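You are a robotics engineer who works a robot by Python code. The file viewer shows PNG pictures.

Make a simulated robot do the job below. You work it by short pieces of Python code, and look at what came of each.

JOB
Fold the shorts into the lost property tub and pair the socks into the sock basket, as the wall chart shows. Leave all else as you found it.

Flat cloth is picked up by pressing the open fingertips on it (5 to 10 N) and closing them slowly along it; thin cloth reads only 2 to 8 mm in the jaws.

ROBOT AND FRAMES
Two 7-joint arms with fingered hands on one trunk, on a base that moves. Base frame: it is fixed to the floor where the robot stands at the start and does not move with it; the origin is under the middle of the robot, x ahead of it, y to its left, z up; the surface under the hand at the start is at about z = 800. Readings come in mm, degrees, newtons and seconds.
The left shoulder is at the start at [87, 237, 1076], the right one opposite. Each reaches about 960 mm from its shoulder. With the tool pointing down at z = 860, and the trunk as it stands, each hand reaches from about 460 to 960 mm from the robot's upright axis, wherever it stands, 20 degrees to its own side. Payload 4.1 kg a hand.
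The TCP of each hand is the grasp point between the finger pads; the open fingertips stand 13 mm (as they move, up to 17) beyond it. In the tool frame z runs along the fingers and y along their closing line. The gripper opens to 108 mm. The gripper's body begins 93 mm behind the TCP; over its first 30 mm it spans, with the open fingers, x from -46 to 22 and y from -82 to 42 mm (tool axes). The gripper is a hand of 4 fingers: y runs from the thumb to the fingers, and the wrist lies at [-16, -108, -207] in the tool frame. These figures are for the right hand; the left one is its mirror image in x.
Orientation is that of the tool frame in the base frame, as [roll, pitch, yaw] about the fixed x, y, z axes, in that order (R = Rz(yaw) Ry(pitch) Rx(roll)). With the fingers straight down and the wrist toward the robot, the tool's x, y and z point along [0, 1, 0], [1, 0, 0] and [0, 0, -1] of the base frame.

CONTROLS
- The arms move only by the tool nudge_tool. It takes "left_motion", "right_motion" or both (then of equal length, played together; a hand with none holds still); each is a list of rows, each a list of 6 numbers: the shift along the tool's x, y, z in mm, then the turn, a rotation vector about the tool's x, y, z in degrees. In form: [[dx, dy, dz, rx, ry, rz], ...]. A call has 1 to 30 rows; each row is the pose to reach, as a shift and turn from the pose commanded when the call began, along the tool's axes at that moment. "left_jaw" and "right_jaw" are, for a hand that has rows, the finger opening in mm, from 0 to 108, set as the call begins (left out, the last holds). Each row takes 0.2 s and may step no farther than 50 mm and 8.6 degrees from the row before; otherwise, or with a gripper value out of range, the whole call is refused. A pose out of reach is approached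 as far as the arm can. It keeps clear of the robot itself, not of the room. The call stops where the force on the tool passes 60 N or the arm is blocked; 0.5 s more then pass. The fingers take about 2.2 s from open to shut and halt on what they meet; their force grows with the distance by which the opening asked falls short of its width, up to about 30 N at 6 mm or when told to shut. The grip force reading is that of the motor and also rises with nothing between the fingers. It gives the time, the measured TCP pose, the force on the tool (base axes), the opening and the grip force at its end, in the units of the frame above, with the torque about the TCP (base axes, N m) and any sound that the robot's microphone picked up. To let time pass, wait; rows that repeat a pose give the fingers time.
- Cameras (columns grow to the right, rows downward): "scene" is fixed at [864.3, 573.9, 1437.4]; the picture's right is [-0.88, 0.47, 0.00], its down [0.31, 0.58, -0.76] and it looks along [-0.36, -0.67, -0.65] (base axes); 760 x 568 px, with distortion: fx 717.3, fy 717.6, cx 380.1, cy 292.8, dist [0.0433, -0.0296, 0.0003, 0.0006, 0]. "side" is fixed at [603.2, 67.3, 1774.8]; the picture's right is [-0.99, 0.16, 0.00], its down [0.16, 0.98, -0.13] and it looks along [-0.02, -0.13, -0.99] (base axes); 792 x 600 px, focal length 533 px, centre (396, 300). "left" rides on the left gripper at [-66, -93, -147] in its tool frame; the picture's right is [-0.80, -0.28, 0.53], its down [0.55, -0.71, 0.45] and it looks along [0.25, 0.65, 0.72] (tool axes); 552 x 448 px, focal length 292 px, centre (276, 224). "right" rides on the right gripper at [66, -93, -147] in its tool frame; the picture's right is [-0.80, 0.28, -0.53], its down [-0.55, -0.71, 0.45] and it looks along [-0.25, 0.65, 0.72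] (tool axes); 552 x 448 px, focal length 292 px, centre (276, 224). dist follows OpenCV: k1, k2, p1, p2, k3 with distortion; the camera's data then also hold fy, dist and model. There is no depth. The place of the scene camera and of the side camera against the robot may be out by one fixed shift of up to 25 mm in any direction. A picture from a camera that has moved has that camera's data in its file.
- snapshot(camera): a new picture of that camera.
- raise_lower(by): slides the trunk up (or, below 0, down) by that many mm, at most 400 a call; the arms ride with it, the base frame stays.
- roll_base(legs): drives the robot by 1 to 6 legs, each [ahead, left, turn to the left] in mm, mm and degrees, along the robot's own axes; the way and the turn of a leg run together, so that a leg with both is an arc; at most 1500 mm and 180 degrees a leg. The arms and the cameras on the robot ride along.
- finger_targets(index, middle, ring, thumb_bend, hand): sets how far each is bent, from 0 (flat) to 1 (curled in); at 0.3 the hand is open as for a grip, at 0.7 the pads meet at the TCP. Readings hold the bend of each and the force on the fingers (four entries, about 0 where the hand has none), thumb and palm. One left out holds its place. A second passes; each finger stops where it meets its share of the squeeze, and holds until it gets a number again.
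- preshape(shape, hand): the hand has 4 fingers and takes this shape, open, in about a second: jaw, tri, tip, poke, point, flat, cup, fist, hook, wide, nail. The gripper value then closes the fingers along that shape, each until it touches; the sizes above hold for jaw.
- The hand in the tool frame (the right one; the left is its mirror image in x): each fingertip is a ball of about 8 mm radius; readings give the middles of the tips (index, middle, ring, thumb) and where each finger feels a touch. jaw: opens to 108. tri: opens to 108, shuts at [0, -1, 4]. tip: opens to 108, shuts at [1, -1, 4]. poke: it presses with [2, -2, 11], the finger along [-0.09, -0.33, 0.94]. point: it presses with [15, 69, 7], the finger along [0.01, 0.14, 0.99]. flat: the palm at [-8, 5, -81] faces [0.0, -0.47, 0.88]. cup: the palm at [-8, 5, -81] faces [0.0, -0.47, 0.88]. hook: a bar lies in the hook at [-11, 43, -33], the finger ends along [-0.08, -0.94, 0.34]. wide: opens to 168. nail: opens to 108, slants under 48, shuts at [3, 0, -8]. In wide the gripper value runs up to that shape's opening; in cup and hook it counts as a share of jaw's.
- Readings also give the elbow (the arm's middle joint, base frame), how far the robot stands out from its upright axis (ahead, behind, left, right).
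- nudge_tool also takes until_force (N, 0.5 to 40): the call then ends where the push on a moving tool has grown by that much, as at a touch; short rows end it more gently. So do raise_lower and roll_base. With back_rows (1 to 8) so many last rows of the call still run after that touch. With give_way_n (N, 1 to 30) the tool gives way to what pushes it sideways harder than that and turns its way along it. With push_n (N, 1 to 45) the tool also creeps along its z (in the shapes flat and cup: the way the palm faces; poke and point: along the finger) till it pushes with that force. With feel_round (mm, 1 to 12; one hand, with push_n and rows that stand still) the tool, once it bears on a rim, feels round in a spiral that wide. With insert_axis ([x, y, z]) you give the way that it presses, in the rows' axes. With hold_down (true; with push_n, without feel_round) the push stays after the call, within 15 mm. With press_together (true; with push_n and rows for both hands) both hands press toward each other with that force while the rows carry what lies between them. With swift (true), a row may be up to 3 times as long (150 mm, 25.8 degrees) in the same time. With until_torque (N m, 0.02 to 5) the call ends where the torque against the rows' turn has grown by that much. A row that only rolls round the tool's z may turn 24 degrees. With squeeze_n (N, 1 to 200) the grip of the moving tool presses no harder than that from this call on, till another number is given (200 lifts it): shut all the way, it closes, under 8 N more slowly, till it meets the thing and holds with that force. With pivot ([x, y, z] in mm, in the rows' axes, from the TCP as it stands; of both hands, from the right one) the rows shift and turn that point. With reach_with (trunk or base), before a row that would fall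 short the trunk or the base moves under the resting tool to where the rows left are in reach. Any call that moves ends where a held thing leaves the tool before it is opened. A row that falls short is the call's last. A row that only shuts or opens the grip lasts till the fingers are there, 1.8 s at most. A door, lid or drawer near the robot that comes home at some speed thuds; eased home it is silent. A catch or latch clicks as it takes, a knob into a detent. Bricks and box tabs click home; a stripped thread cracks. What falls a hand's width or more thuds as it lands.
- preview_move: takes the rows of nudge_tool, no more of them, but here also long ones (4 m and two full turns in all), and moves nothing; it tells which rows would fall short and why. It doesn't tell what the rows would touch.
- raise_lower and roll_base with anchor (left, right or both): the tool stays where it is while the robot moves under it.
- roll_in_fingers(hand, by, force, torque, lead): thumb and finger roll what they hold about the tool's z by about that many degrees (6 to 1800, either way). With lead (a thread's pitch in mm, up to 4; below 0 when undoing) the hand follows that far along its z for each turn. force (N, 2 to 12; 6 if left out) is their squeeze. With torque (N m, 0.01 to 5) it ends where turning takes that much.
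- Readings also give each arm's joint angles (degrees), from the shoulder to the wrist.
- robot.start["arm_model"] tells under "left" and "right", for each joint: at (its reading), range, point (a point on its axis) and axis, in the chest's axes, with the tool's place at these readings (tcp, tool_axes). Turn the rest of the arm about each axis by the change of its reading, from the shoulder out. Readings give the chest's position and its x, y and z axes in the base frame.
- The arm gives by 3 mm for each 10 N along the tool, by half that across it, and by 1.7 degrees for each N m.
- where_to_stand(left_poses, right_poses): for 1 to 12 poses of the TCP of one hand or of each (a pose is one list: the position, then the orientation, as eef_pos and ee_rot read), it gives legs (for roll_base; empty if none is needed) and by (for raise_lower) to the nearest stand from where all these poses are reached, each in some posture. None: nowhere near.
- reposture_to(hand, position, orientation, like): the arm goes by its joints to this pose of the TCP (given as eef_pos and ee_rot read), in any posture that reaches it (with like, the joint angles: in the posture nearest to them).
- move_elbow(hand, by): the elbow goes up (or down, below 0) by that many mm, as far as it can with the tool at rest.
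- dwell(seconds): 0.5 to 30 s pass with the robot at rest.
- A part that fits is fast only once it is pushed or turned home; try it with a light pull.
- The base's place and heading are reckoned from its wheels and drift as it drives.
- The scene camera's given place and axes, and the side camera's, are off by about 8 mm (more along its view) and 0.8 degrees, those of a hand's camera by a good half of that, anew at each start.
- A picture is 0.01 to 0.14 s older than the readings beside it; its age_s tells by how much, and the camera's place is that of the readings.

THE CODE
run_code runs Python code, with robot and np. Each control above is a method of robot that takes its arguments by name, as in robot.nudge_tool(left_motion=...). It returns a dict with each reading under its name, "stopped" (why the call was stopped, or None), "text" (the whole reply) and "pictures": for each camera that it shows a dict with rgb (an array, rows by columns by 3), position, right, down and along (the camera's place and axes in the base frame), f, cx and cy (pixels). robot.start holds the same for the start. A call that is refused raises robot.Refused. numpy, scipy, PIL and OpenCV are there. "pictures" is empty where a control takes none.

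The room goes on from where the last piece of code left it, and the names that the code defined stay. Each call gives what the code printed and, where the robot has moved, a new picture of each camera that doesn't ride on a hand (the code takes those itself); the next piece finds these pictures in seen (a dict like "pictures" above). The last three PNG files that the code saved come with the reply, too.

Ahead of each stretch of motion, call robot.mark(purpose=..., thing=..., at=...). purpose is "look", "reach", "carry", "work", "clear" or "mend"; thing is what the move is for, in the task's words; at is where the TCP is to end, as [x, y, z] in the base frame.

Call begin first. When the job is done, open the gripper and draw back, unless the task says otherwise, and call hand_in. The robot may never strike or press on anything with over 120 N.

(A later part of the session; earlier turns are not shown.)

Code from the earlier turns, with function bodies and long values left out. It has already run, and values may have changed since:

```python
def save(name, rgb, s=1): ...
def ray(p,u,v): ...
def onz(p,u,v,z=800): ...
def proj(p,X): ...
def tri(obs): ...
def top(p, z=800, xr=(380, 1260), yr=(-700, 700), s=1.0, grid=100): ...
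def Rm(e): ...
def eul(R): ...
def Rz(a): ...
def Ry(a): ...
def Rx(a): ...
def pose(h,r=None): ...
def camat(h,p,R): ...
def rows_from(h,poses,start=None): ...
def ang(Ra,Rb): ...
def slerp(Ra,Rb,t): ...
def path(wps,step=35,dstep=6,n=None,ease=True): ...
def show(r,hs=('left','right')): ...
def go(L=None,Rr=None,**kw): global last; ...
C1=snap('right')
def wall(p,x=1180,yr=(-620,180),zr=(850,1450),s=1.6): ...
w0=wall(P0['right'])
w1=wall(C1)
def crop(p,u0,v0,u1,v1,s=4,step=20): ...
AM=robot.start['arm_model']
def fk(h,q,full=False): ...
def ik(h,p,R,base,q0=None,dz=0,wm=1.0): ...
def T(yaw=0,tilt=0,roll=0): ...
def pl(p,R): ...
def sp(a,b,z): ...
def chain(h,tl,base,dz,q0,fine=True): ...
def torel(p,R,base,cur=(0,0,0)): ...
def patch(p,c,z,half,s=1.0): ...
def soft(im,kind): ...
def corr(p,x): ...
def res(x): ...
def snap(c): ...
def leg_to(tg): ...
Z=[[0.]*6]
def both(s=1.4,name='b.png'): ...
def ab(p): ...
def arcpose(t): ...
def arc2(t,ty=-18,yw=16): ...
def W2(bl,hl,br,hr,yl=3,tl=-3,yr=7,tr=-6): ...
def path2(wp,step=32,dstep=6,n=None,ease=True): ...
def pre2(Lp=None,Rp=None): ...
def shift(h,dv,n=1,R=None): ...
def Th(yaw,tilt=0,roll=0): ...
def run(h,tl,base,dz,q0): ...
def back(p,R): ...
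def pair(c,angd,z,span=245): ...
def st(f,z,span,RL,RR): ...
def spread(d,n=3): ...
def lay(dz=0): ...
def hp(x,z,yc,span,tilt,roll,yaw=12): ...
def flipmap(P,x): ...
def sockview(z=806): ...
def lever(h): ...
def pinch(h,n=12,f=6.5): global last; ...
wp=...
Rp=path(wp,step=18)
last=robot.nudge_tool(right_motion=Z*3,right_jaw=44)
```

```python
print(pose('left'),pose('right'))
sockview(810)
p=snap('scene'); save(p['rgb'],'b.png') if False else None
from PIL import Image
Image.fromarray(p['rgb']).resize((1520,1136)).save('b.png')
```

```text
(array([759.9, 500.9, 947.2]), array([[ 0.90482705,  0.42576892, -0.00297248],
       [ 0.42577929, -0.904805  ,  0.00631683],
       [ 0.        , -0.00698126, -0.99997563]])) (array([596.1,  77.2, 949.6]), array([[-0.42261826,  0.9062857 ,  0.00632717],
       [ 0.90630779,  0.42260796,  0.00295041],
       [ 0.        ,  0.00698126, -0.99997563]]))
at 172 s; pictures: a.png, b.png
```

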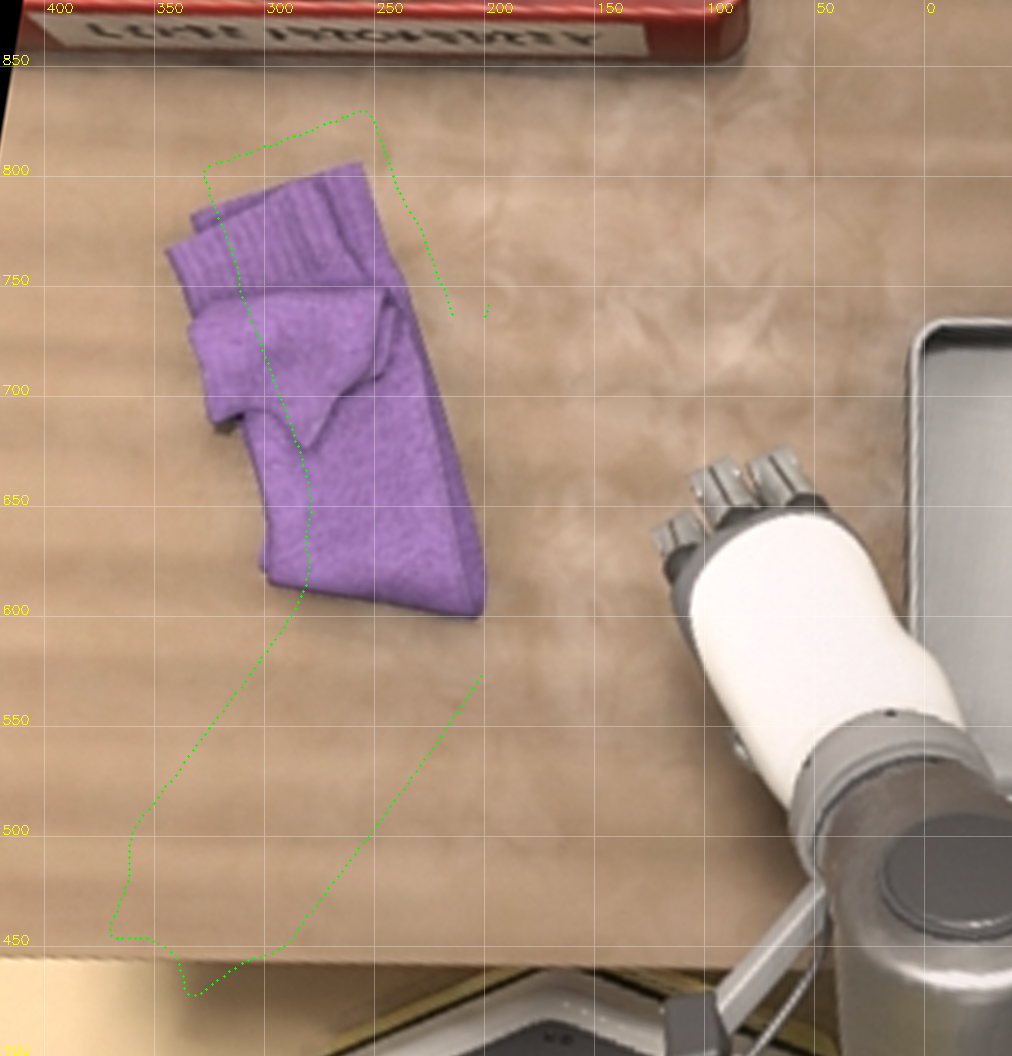

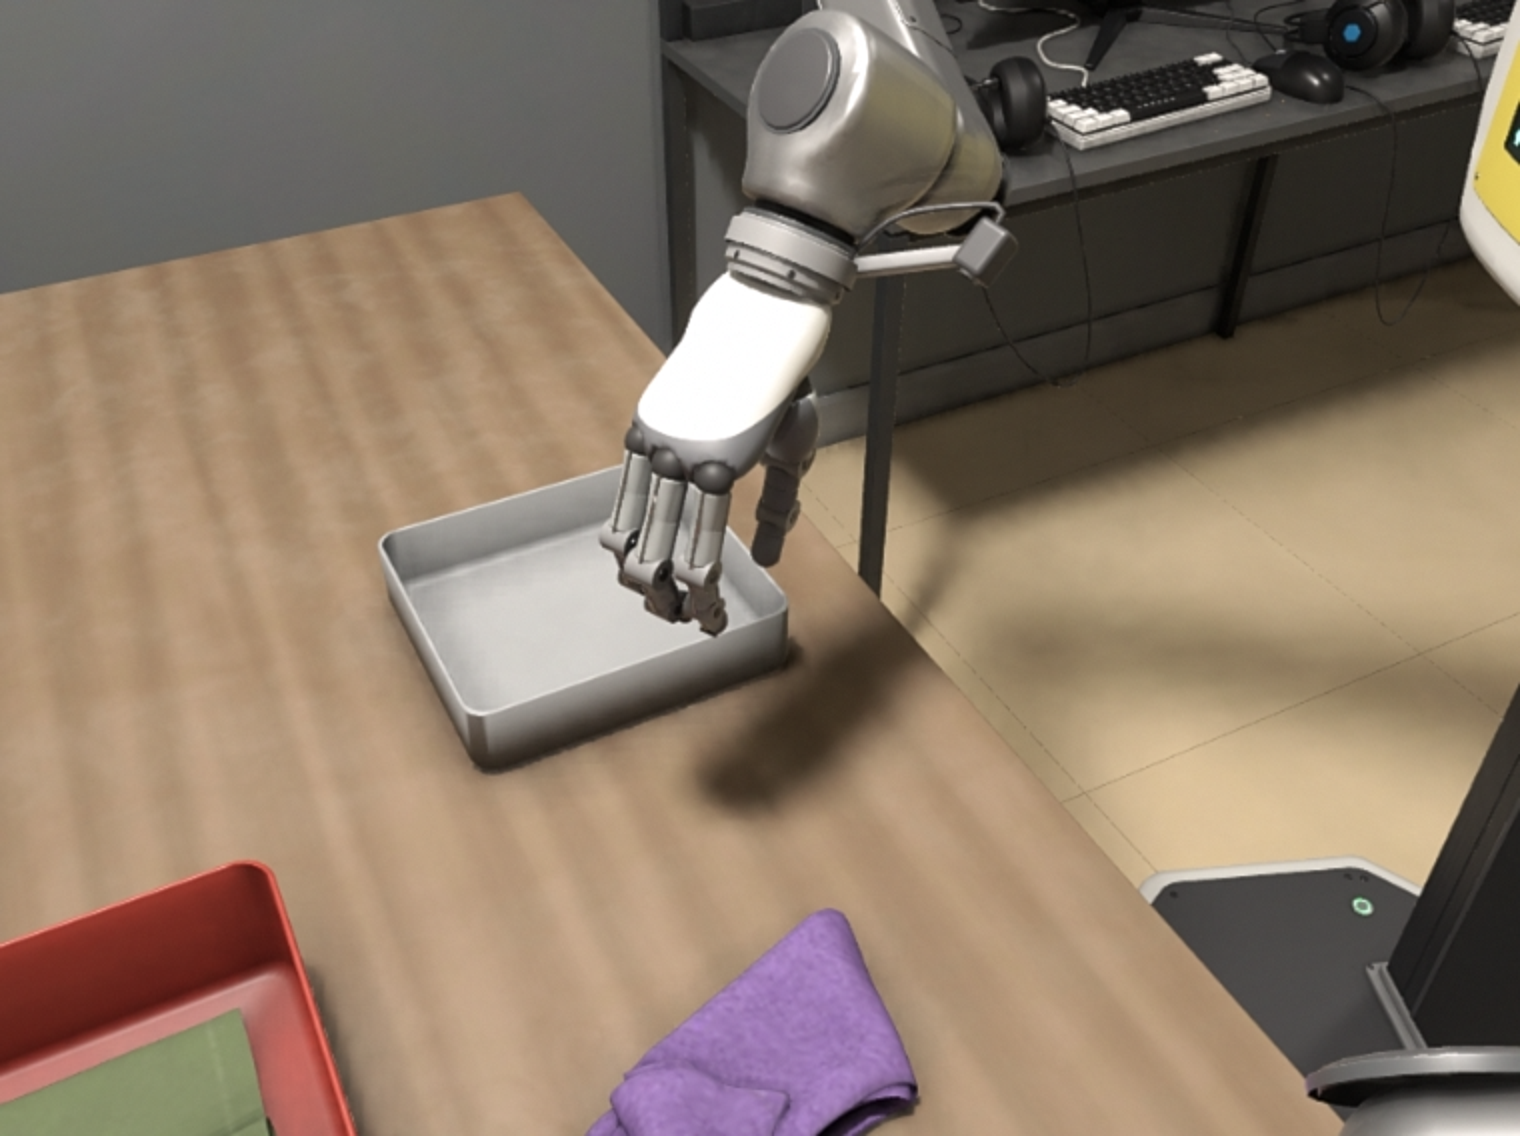

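```python
a,b=both(name='b.png')
S=snap('side')
save('a.png',top(S,z=812,xr=(580,830),yr=(170,380),s=4.5,grid=50))
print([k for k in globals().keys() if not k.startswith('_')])
```

```text
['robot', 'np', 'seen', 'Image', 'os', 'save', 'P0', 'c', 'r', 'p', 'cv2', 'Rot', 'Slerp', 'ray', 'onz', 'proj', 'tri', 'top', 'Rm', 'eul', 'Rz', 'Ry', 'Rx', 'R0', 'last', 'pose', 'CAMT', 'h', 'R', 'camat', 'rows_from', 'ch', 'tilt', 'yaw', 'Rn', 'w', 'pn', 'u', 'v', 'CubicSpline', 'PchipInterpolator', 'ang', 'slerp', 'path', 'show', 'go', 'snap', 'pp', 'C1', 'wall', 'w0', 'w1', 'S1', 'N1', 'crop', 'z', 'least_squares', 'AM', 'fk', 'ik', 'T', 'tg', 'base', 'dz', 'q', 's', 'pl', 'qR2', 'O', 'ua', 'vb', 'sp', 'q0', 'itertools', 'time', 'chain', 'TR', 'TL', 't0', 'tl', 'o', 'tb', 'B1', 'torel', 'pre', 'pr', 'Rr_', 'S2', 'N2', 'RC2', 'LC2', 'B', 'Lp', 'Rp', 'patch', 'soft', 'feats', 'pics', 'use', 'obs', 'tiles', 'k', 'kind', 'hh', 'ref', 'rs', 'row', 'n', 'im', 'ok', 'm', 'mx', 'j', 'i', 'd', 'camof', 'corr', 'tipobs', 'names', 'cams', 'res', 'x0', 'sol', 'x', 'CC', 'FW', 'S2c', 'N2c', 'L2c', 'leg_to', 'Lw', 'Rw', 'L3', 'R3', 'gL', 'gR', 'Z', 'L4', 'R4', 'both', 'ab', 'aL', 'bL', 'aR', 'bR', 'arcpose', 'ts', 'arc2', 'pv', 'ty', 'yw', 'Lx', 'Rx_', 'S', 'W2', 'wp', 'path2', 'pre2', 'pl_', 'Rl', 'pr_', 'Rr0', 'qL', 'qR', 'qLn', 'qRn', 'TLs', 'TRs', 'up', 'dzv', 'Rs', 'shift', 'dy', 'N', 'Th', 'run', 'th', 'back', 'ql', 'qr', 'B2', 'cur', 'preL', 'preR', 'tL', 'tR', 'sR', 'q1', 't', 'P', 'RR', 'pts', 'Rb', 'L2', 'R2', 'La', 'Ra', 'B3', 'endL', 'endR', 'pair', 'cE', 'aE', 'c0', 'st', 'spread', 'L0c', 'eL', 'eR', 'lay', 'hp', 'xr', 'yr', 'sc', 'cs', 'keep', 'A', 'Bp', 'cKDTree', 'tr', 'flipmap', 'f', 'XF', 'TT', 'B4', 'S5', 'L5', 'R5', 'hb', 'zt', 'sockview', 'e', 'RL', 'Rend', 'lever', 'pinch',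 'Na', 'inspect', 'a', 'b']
at 172 s; pictures: b.png, a.png
```

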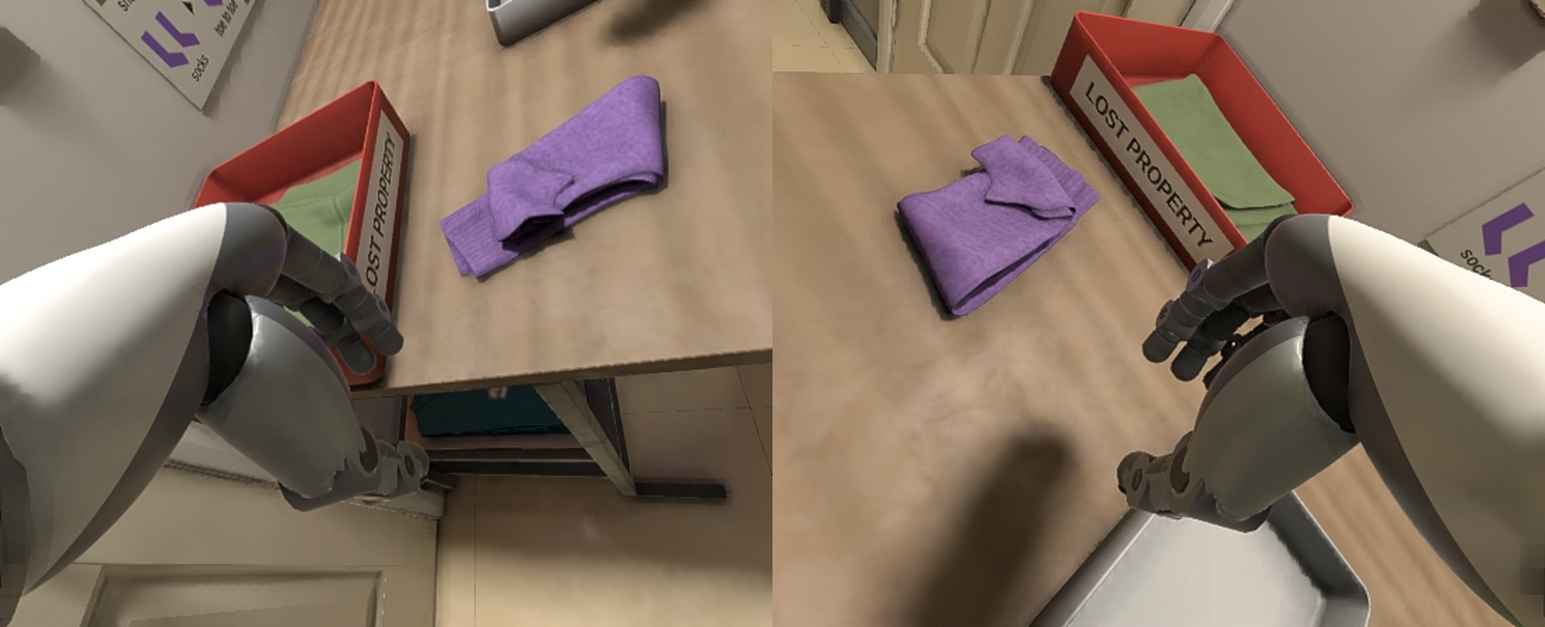

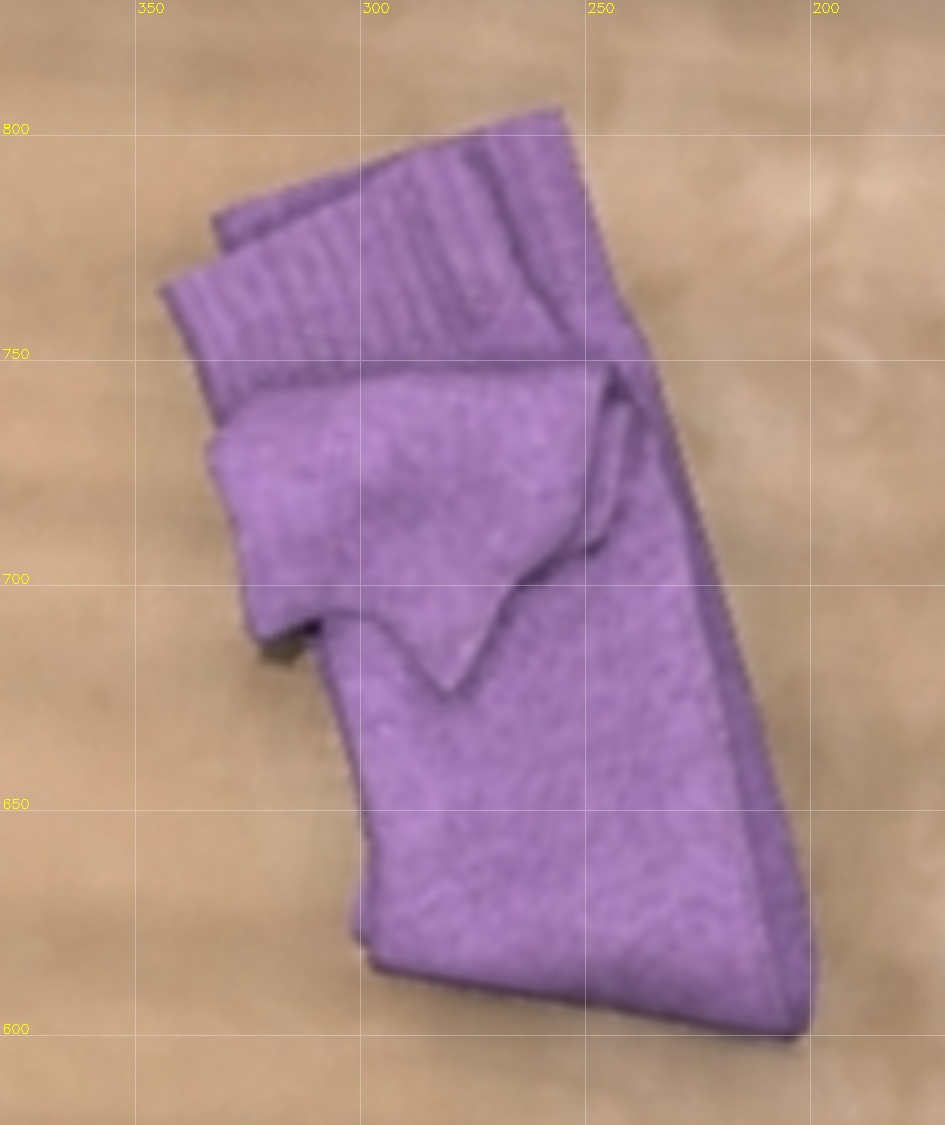

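```python
save('a.png',crop(a,300,40,500,215,s=6))
save('b.png',crop(b,70,80,250,240,s=6))
print(type(C1), C1.keys() if isinstance(C1,dict) else None)
try:
    save('c.png',np.concatenate([np.asarray(w0),np.asarray(w1)],0))
except Exception as ex: print(ex)
```

```text
<class 'dict'> dict_keys(['position', 'right', 'down', 'along', 'f', 'cx', 'cy', 'age_s', 'rgb'])
at 172 s; pictures: a.png, b.png, c.png
```

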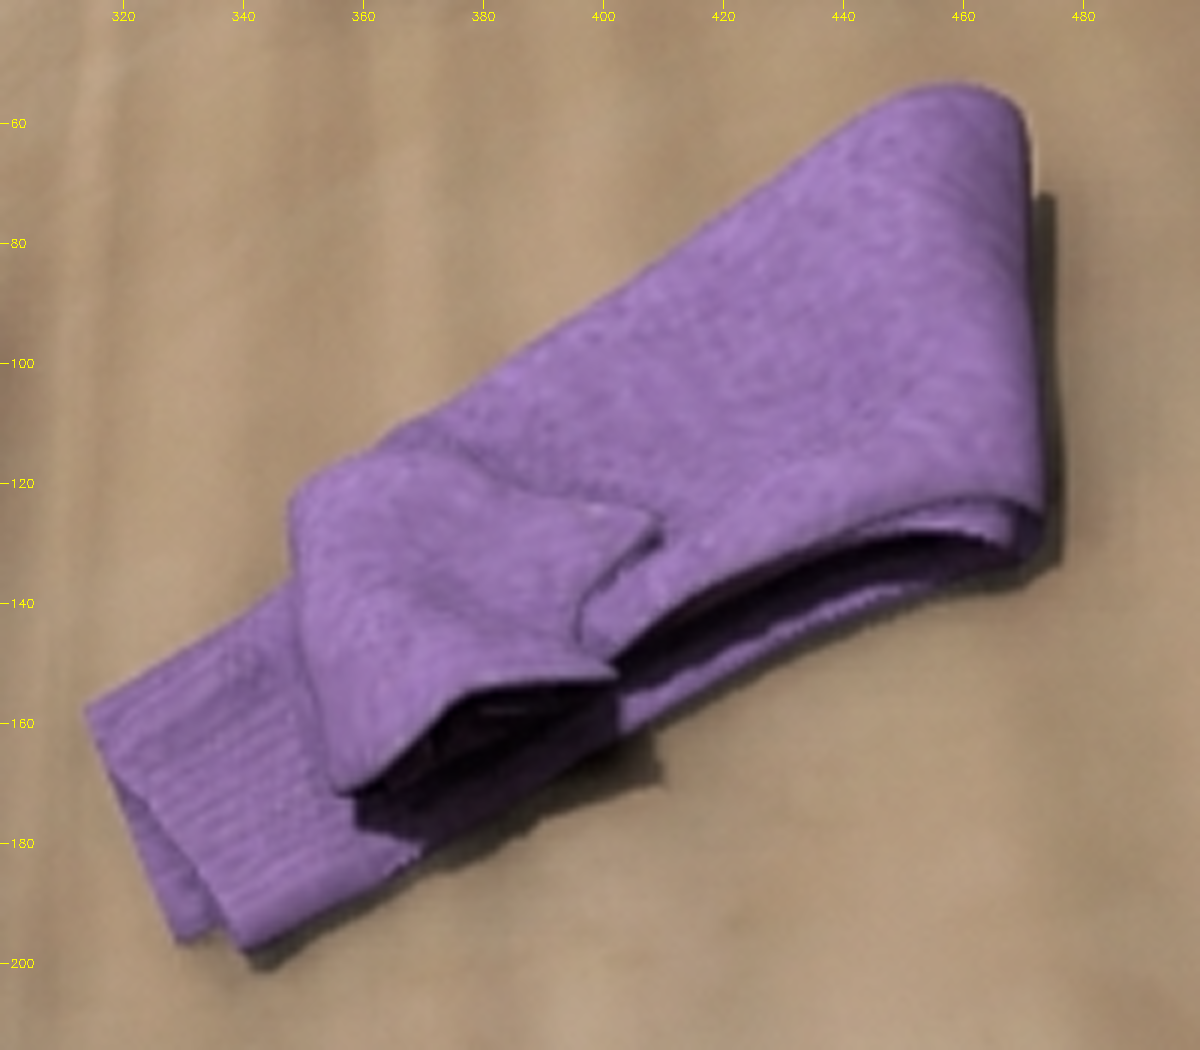

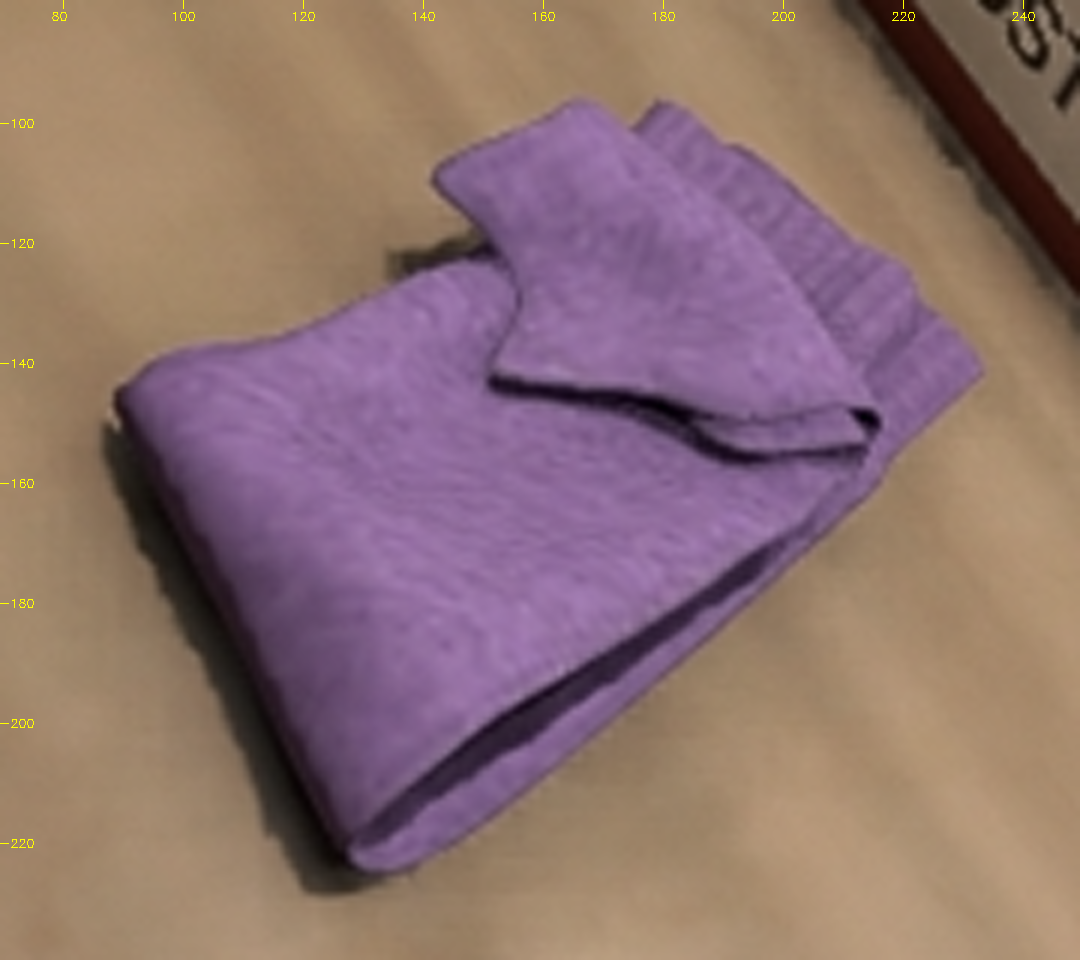

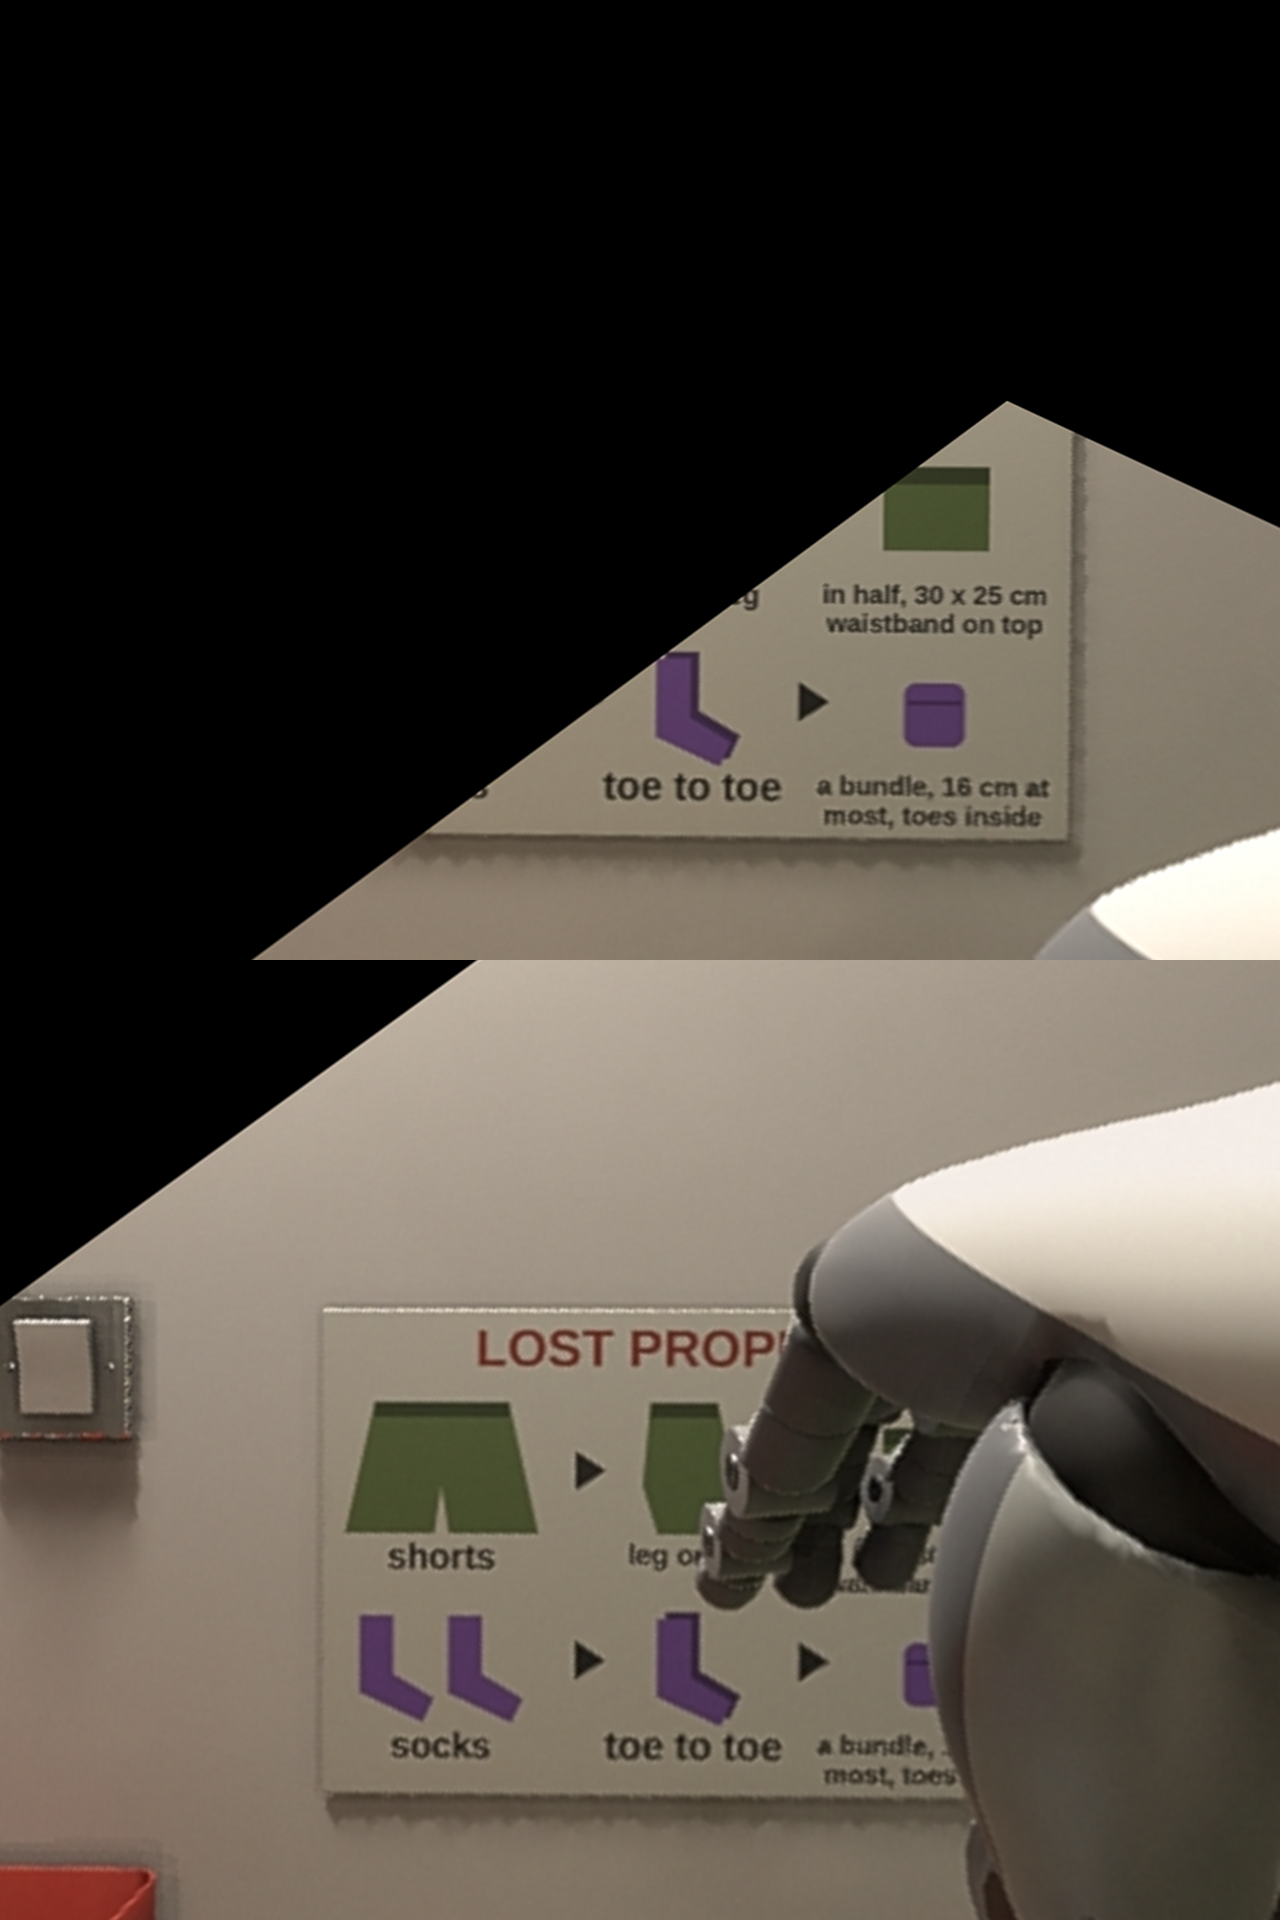

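```python
uu=np.array([np.cos(np.radians(16)),np.sin(np.radians(16)),0]); vv=np.array([-uu[1],uu[0],0]); O_=np.array([608,250-2,0.])
def st_(s,t,z): return O_+uu*s+vv*t+np.array([0,0,z])
# heights of toe horns
print(tri([(a,402,152),(b,142,109)]), tri([(a,409,126),(b,151,143)]), tri([(a,356,171),(b,166,97)]))
G=st_(146,-6,0); print(G)
RG=T(16,-3)
Lw=[pose('left'),(np.array([752,340,915.]),T(-5,-2)),(G+[0,0,868],RG)]
Rw=[pose('right'),(np.array([570,-200,955.]),T(28)),(np.array([550,-335,950.]),T(30))]
Lp,Rp=path2(list(zip(Lw,Rw)))
print(len(Lp)); pre2(Lp,Rp)
```

```text
(array([688.30161912, 322.67870358, 827.17664493]), [0.7, 0.7]) (array([676.32458182, 281.28744913, 819.01361515]), [0.4, 0.4]) (array([735.11382741, 334.50917859, 828.48408435]), [4.0, 4.0])
[749.99803174 282.47548377   0.        ]
16
every row is in reach
at 172 s; pictures: scene, side
```

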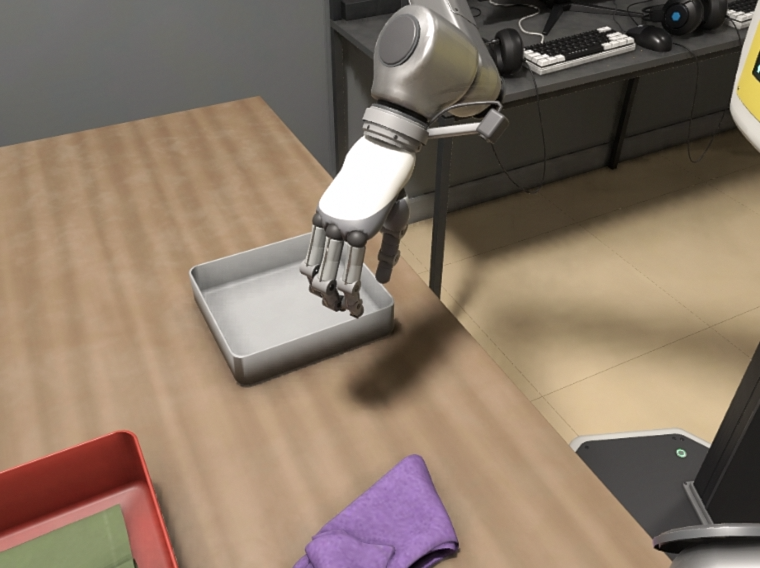

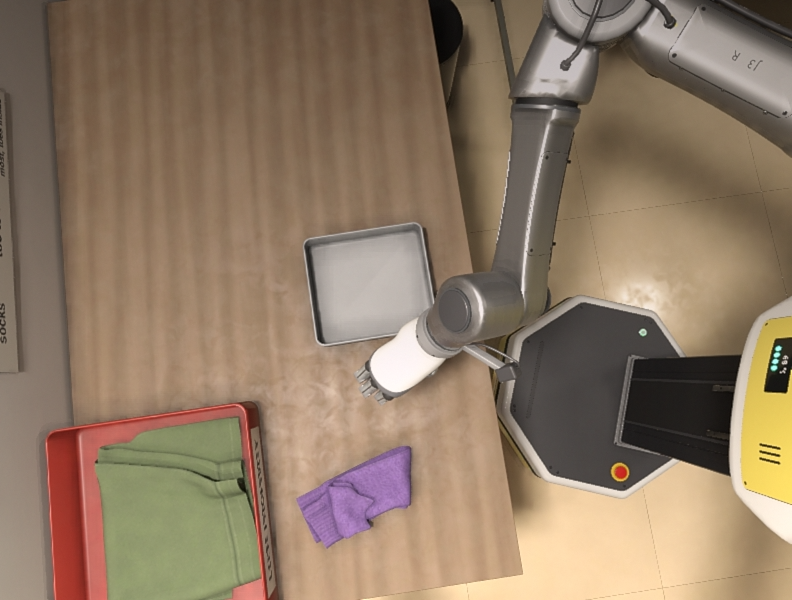

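```python
B=(46.8,232.3,-22); dzv=148
print({k:last[k] for k in last if 'chest' in k or 'base' in k or 'elbow' in k})
qL=last['left_joint angles']; qR=last['right_joint angles']; print(qL,qR); print(AM['left']['range'])
q1=run('left',Lw+[(G+[0,0,815],RG)],B,dzv,qL)
for yw in (0,-20,-40):
    d=np.array([np.cos(np.radians(yw)),np.sin(np.radians(yw)),0]); c=np.array([626,-93,0.])
    tl=[(G+[0,0,815],RG),(G+[-60,-20,990],T(10)),(c-40*d+[0,0,990],T(yw)),(c+40*d+[0,0,870],T(yw,5)),(c+[0,0,840],T(yw,38)),(c-80*d+[0,0,900],T(yw,38))]
    print(yw); run('left',tl,B,dzv,q1)
run('right',Rw,B,dzv,qR)
run('right',[pose('right'),(np.array([560,-335,950.]),T(10))],B,dzv,qR)
run('right',[pose('right'),(np.array([560,-300,950.]),T(0))],B,dzv,qR)
```

```text
{'left_elbow': [436.9, 723.4, 1298.9], 'right_elbow': [342.0, -264.8, 1258.7], 'chest position': [51.3, 230.6, 1224.8], 'chest axes': [[0.9274, -0.3741, -0.0036], [0.3741, 0.9274, -0.001], [0.0037, -0.0004, 1.0]]}
[58.0, 96.7, -75.8, 101.9, 123.0, -37.0, -41.5] [87.6, 39.8, -98.5, 118.4, 41.6, -47.0, 72.9]
[[-66.0, 170.0], [-23.0, 147.0], [-147.0, 147.0], [2.0, 144.0], [-164.0, 164.0], [-115.0, 115.0], [-172.0, 172.0]]
   left err 0.0 mg [41, 34, 29, 26, 24, 23, 23, 25, 29, 34] q0 [ 59.  97. -75. 102. 123. -39. -40.] qe [ 51.  59. -76. 110.  33. -81. 110.] elb [ 438.  726. 1289.] [ 545.  585. 1109.]
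0
   left err 0.0 mg [34, 24, 16, 12, 10, 11, 17, 23, 24, 25, 27, 33, 37, 31, 25, 18, 13, 8] q0 [ 51.  59. -76. 110.  33. -81. 110.] qe [ 100.   -4. -121.   99.   49. -107.  158.] elb [ 545.  585. 1109.] [ 476.  128. 1231.]
-20
   left err 0.0 mg [34, 24, 16, 12, 9, 10, 14, 21, 26, 29, 32, 40, 43, 40, 34, 26, 19, 8] q0 [ 51.  59. -76. 110.  33. -81. 110.] qe [  70.   16. -104.  107.   -5. -107.  120.] elb [ 545.  585. 1109.] [ 551.  285. 1081.]
-40
   left err 0.0 mg [34, 24, 17, 12, 9, 9, 12, 18, 25, 32, 39, 47, 46, 46, 47, 47, 46, 31] q0 [ 51.  59. -76. 110.  33. -81. 110.] qe [ 53.  30. -90. 113. -26. -78.  98.] elb [ 545.  585. 1109.] [ 544.  415. 1018.]
   right err 0.0 mg [26, 24, 25, 26, 29, 33, 39, 48] q0 [ 89.  40. -98. 118.  44. -46.  72.] qe [ 82.  74. -94.  96. 116. -35. -27.] elb [ 338. -266. 1257.] [ 147. -385. 1286.]
   right err 0.0 mg [26, 24, 24, 24, 27, 30, 33, 34] q0 [ 89.  40. -98. 118.  44. -46.  72.] qe [  92.   74. -113.  104.   84.  -21.   22.] elb [ 338. -266. 1257.] [ 153. -376. 1319.]
   right err 0.0 mg [26, 24, 23, 23, 24, 26, 29, 33] q0 [ 89.  40. -98. 118.  44. -46.  72.] qe [  86.   75. -107.  111.   57.  -29.   55.] elb [ 338. -266. 1257.] [ 146. -383. 1297.]
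at 172 s; pictures: none, as the robot has not moved
```

```python
Lw=[pose('left'),(np.array([753,335,915.]),T(-3,-2)),(G+[0,0,848],RG)]
Rw=[pose('right'),(np.array([572,-200,955.]),T(25)),(np.array([555,-325,950.]),T(25))]
Lp,Rp=path2(list(zip(Lw,Rw)))
robot.mark(purpose='reach',thing='socks',at=[float(x) for x in G+[0,0,818]])
go(Lp,Rp,left_jaw=48)
print(last['left_fingertips'])
a,b=both(name='b.png')
S=snap('side')
v=top(S,z=815,xr=(580,880),yr=(150,400),s=3.5,grid=50)
save('a.png',v)
```

```text
t 175.7 stopped None
left pos [747.3, 281.0, 848.5] rot [-176.8, 0.3, 105.8] F [1.1, 1.1, 0.5] gap 46.9 grip 0.0 ff [0.0, 0.0, 0.0, 0.0, 0.1, 0.1] elbow [550.5, 589.9, 1149.2] q [54.7, 61.7, -79.1, 113.2, 35.1, -81.1, 112.1]
right pos [557.1, -321.7, 952.8] rot [-179.9, 0.2, 115.1] F [-0.1, 0.9, 0.4] gap 44.3 grip 0.1 ff [0.1, 0.0, 0.1, 0.0, 0.1, 0.0] elbow [161.7, -376.2, 1327.8] q [90.9, 72.7, -108.7, 100.6, 110.6, -23.9, -14.9]
[[-8.5, 31.8, 5.3], [9.8, 32.6, 5.4], [27.8, 31.0, -0.3], [2.7, -32.0, 3.1]]
at 176 s; pictures: scene, side, b.png, a.png
```

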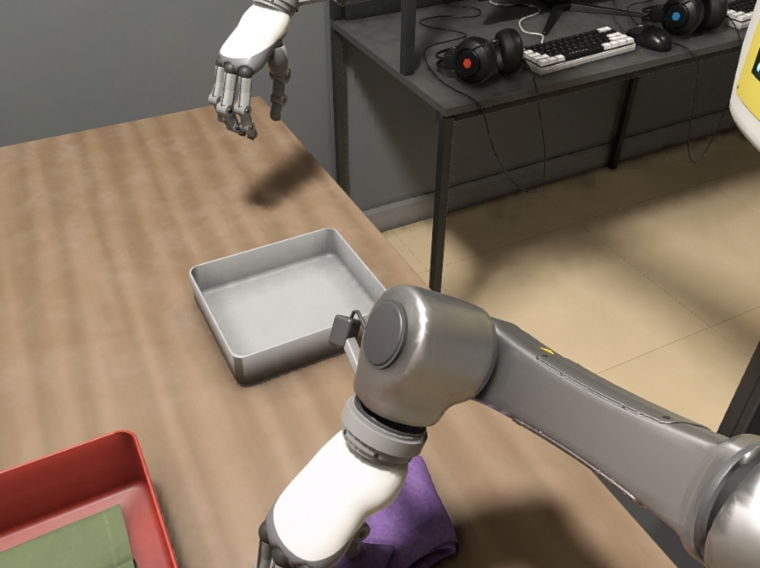

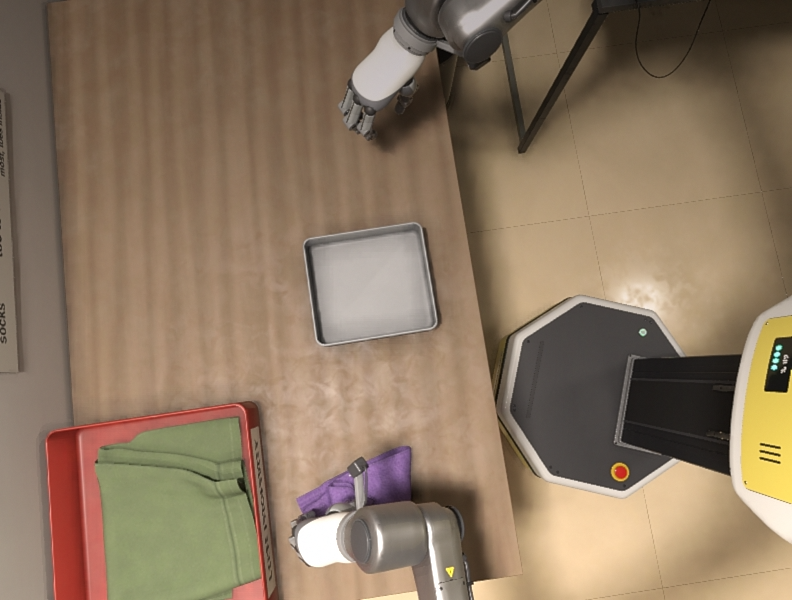

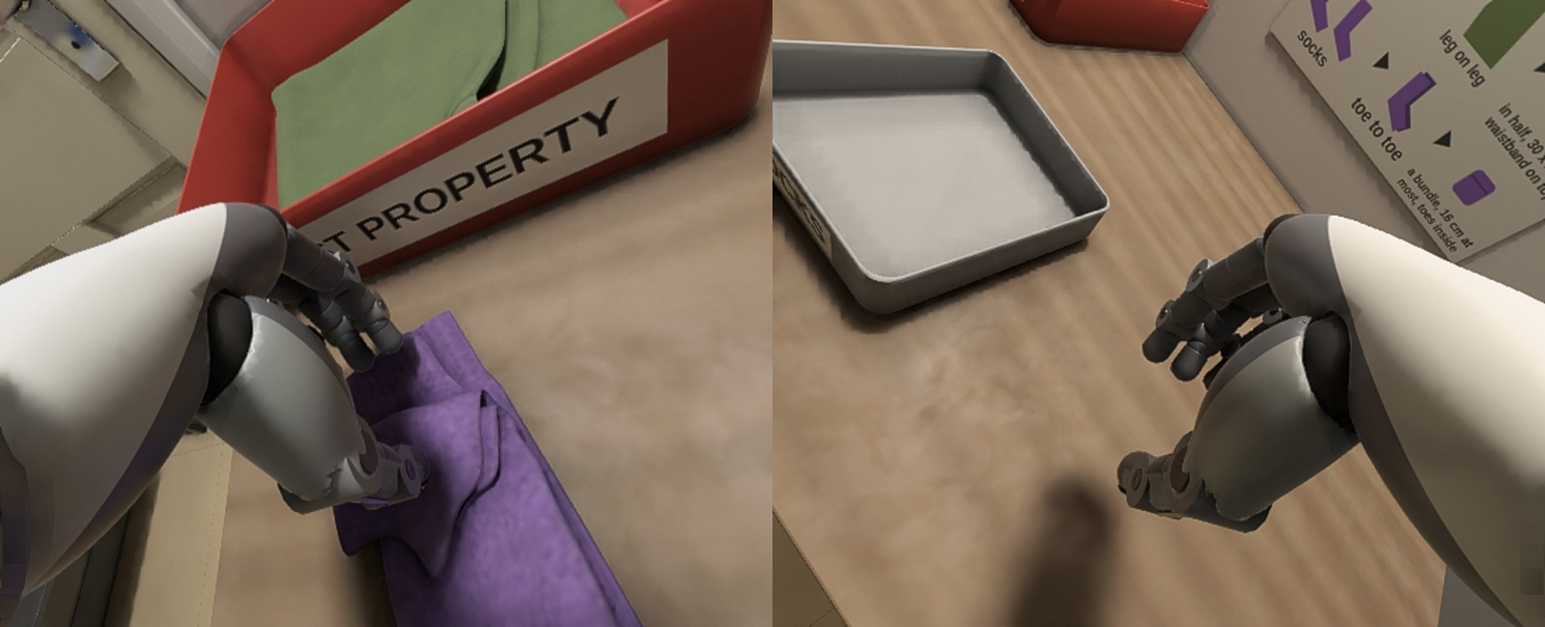

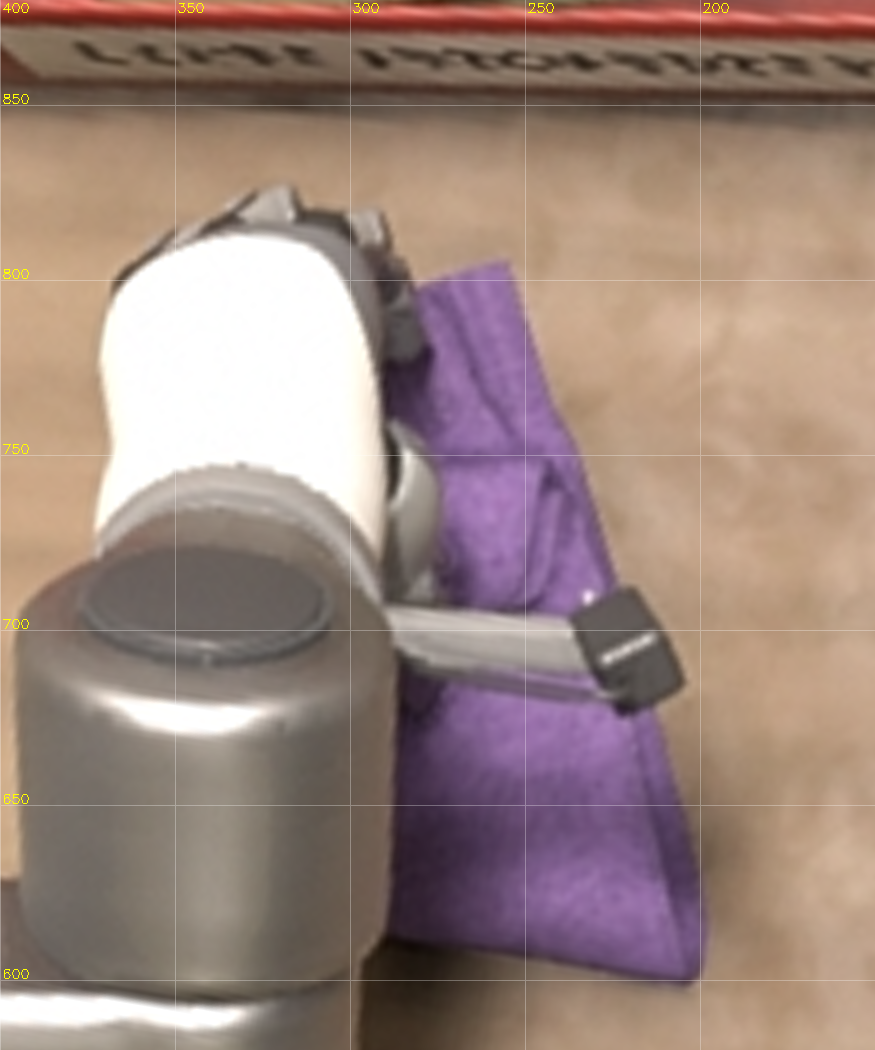

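```python
RG=T(16,-2)
go(path([pose('left'),(G+[-1,0,823],RG)],n=2))
last=robot.nudge_tool(left_motion=Z*5,push_n=8); show(last,['left']); print('lever',lever('left'), last['left_fingertips'])
print({k:last[k] for k in last if k.startswith('left') and ('touch' in k or 'torque' in k)})
a=snap('left'); save('b.png',a['rgb'],2)
```

```text
t 176.5 stopped None
left pos [748.2, 281.5, 823.1] rot [-177.8, 0.1, 106.3] F [-0.1, -1.0, 2.1] gap 46.9 grip 0.1 ff [0.0, 0.0, 0.0, 0.0, 0.0, 0.0] elbow [550.8, 584.8, 1135.2] q [53.4, 60.0, -81.0, 110.6, 32.0, -79.8, 113.7]
t 177.7 stopped None
left pos [749.7, 282.3, 821.6] rot [-177.7, 0.1, 106.3] F [0.2, -0.2, 7.2] gap 47.5 grip 0.2 ff [0.1, 0.0, 0.0, 0.1, 0.0, 0.0] elbow [549.9, 582.9, 1132.4] q [53.2, 59.7, -80.9, 110.2, 31.9, -79.5, 113.6]
lever -28.19795560711868 [[-8.5, 31.8, 5.3], [9.8, 32.6, 5.4], [27.8, 31.0, -0.3], [2.7, -32.0, 3.1]]
{'left_torque': [-0.04, 0.2, 0.01]}
at 178 s; pictures: scene, side, b.png
```

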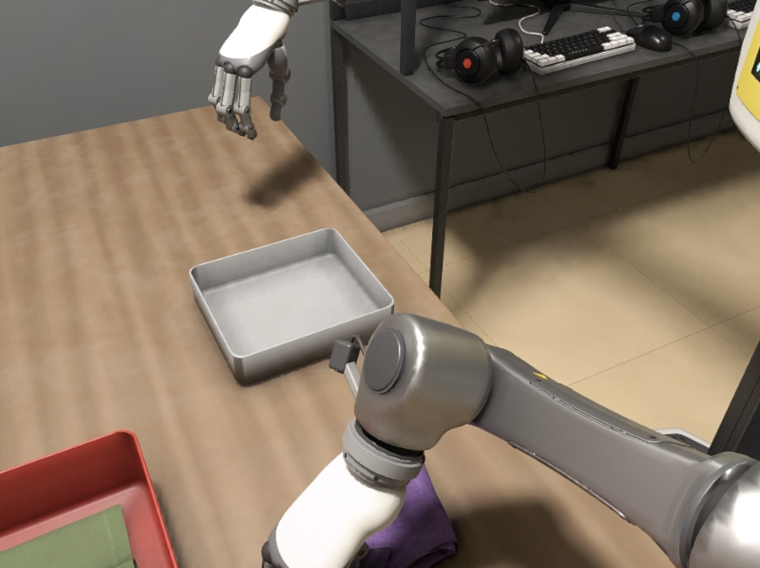

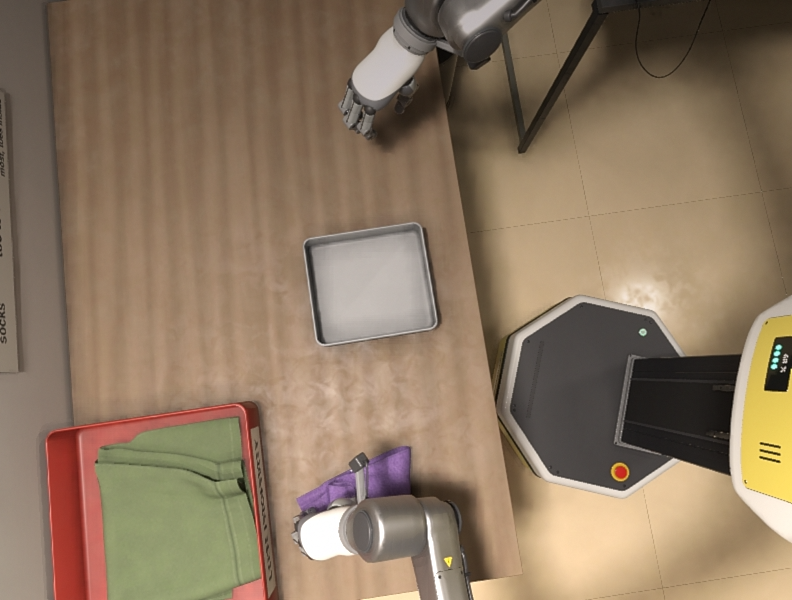

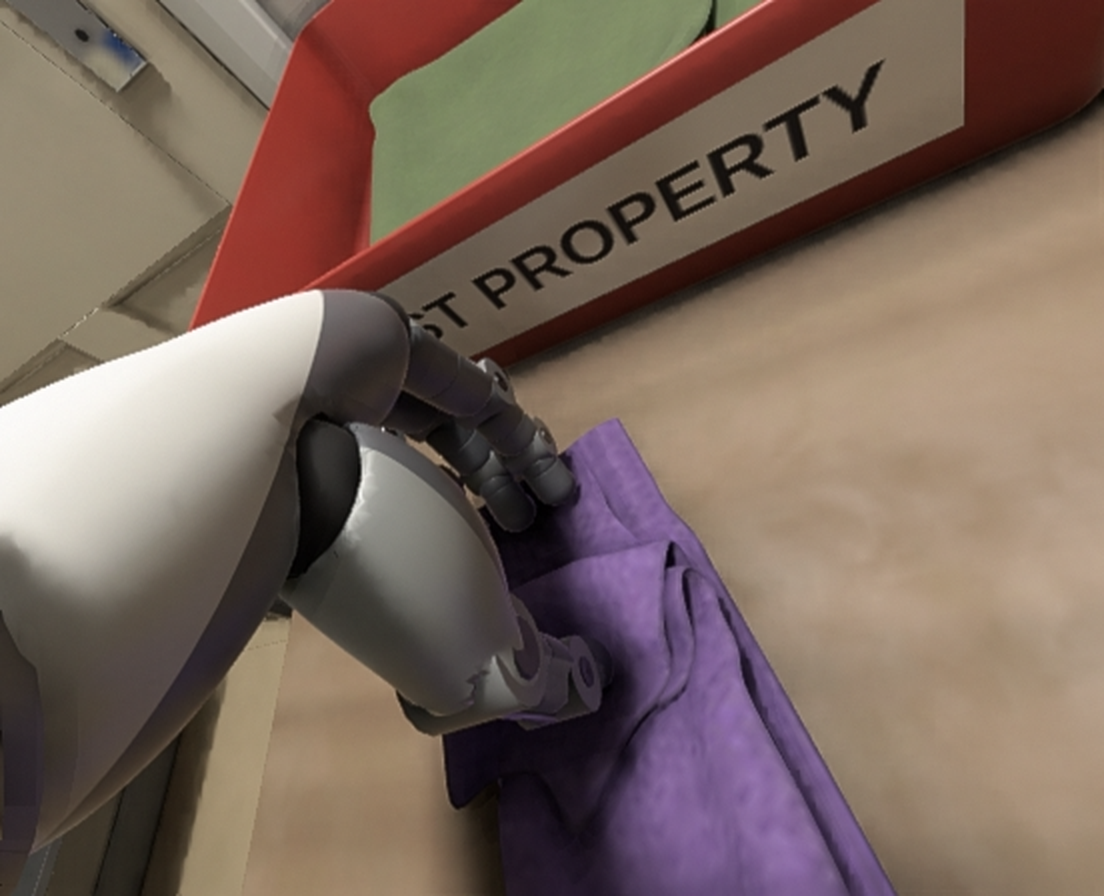

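```python
rows=[[0,0,0,1.8,0,0],[0,0,0,3.6,0,0],[0,0,0,3.6,0,0],[0,0,0,3.6,0,0]]
last=robot.nudge_tool(left_motion=rows,push_n=8.5,pivot=[2.7,-32,11]); show(last,['left']); print('lever',lever('left'), last['left_torque'])
```

```text
t 178.7 stopped None
left pos [750.1, 280.9, 819.1] rot [-174.5, -0.2, 105.9] F [-0.8, 0.7, 7.9] gap 47.7 grip 0.1 ff [0.0, 0.0, 0.1, 0.0, 0.1, 0.0] elbow [549.1, 583.2, 1135.3] q [53.8, 59.9, -80.1, 108.9, 36.1, -77.8, 110.8]
lever -7.265855757098935 [-0.07, 0.04, 0.06]
at 179 s; pictures: scene, side
```

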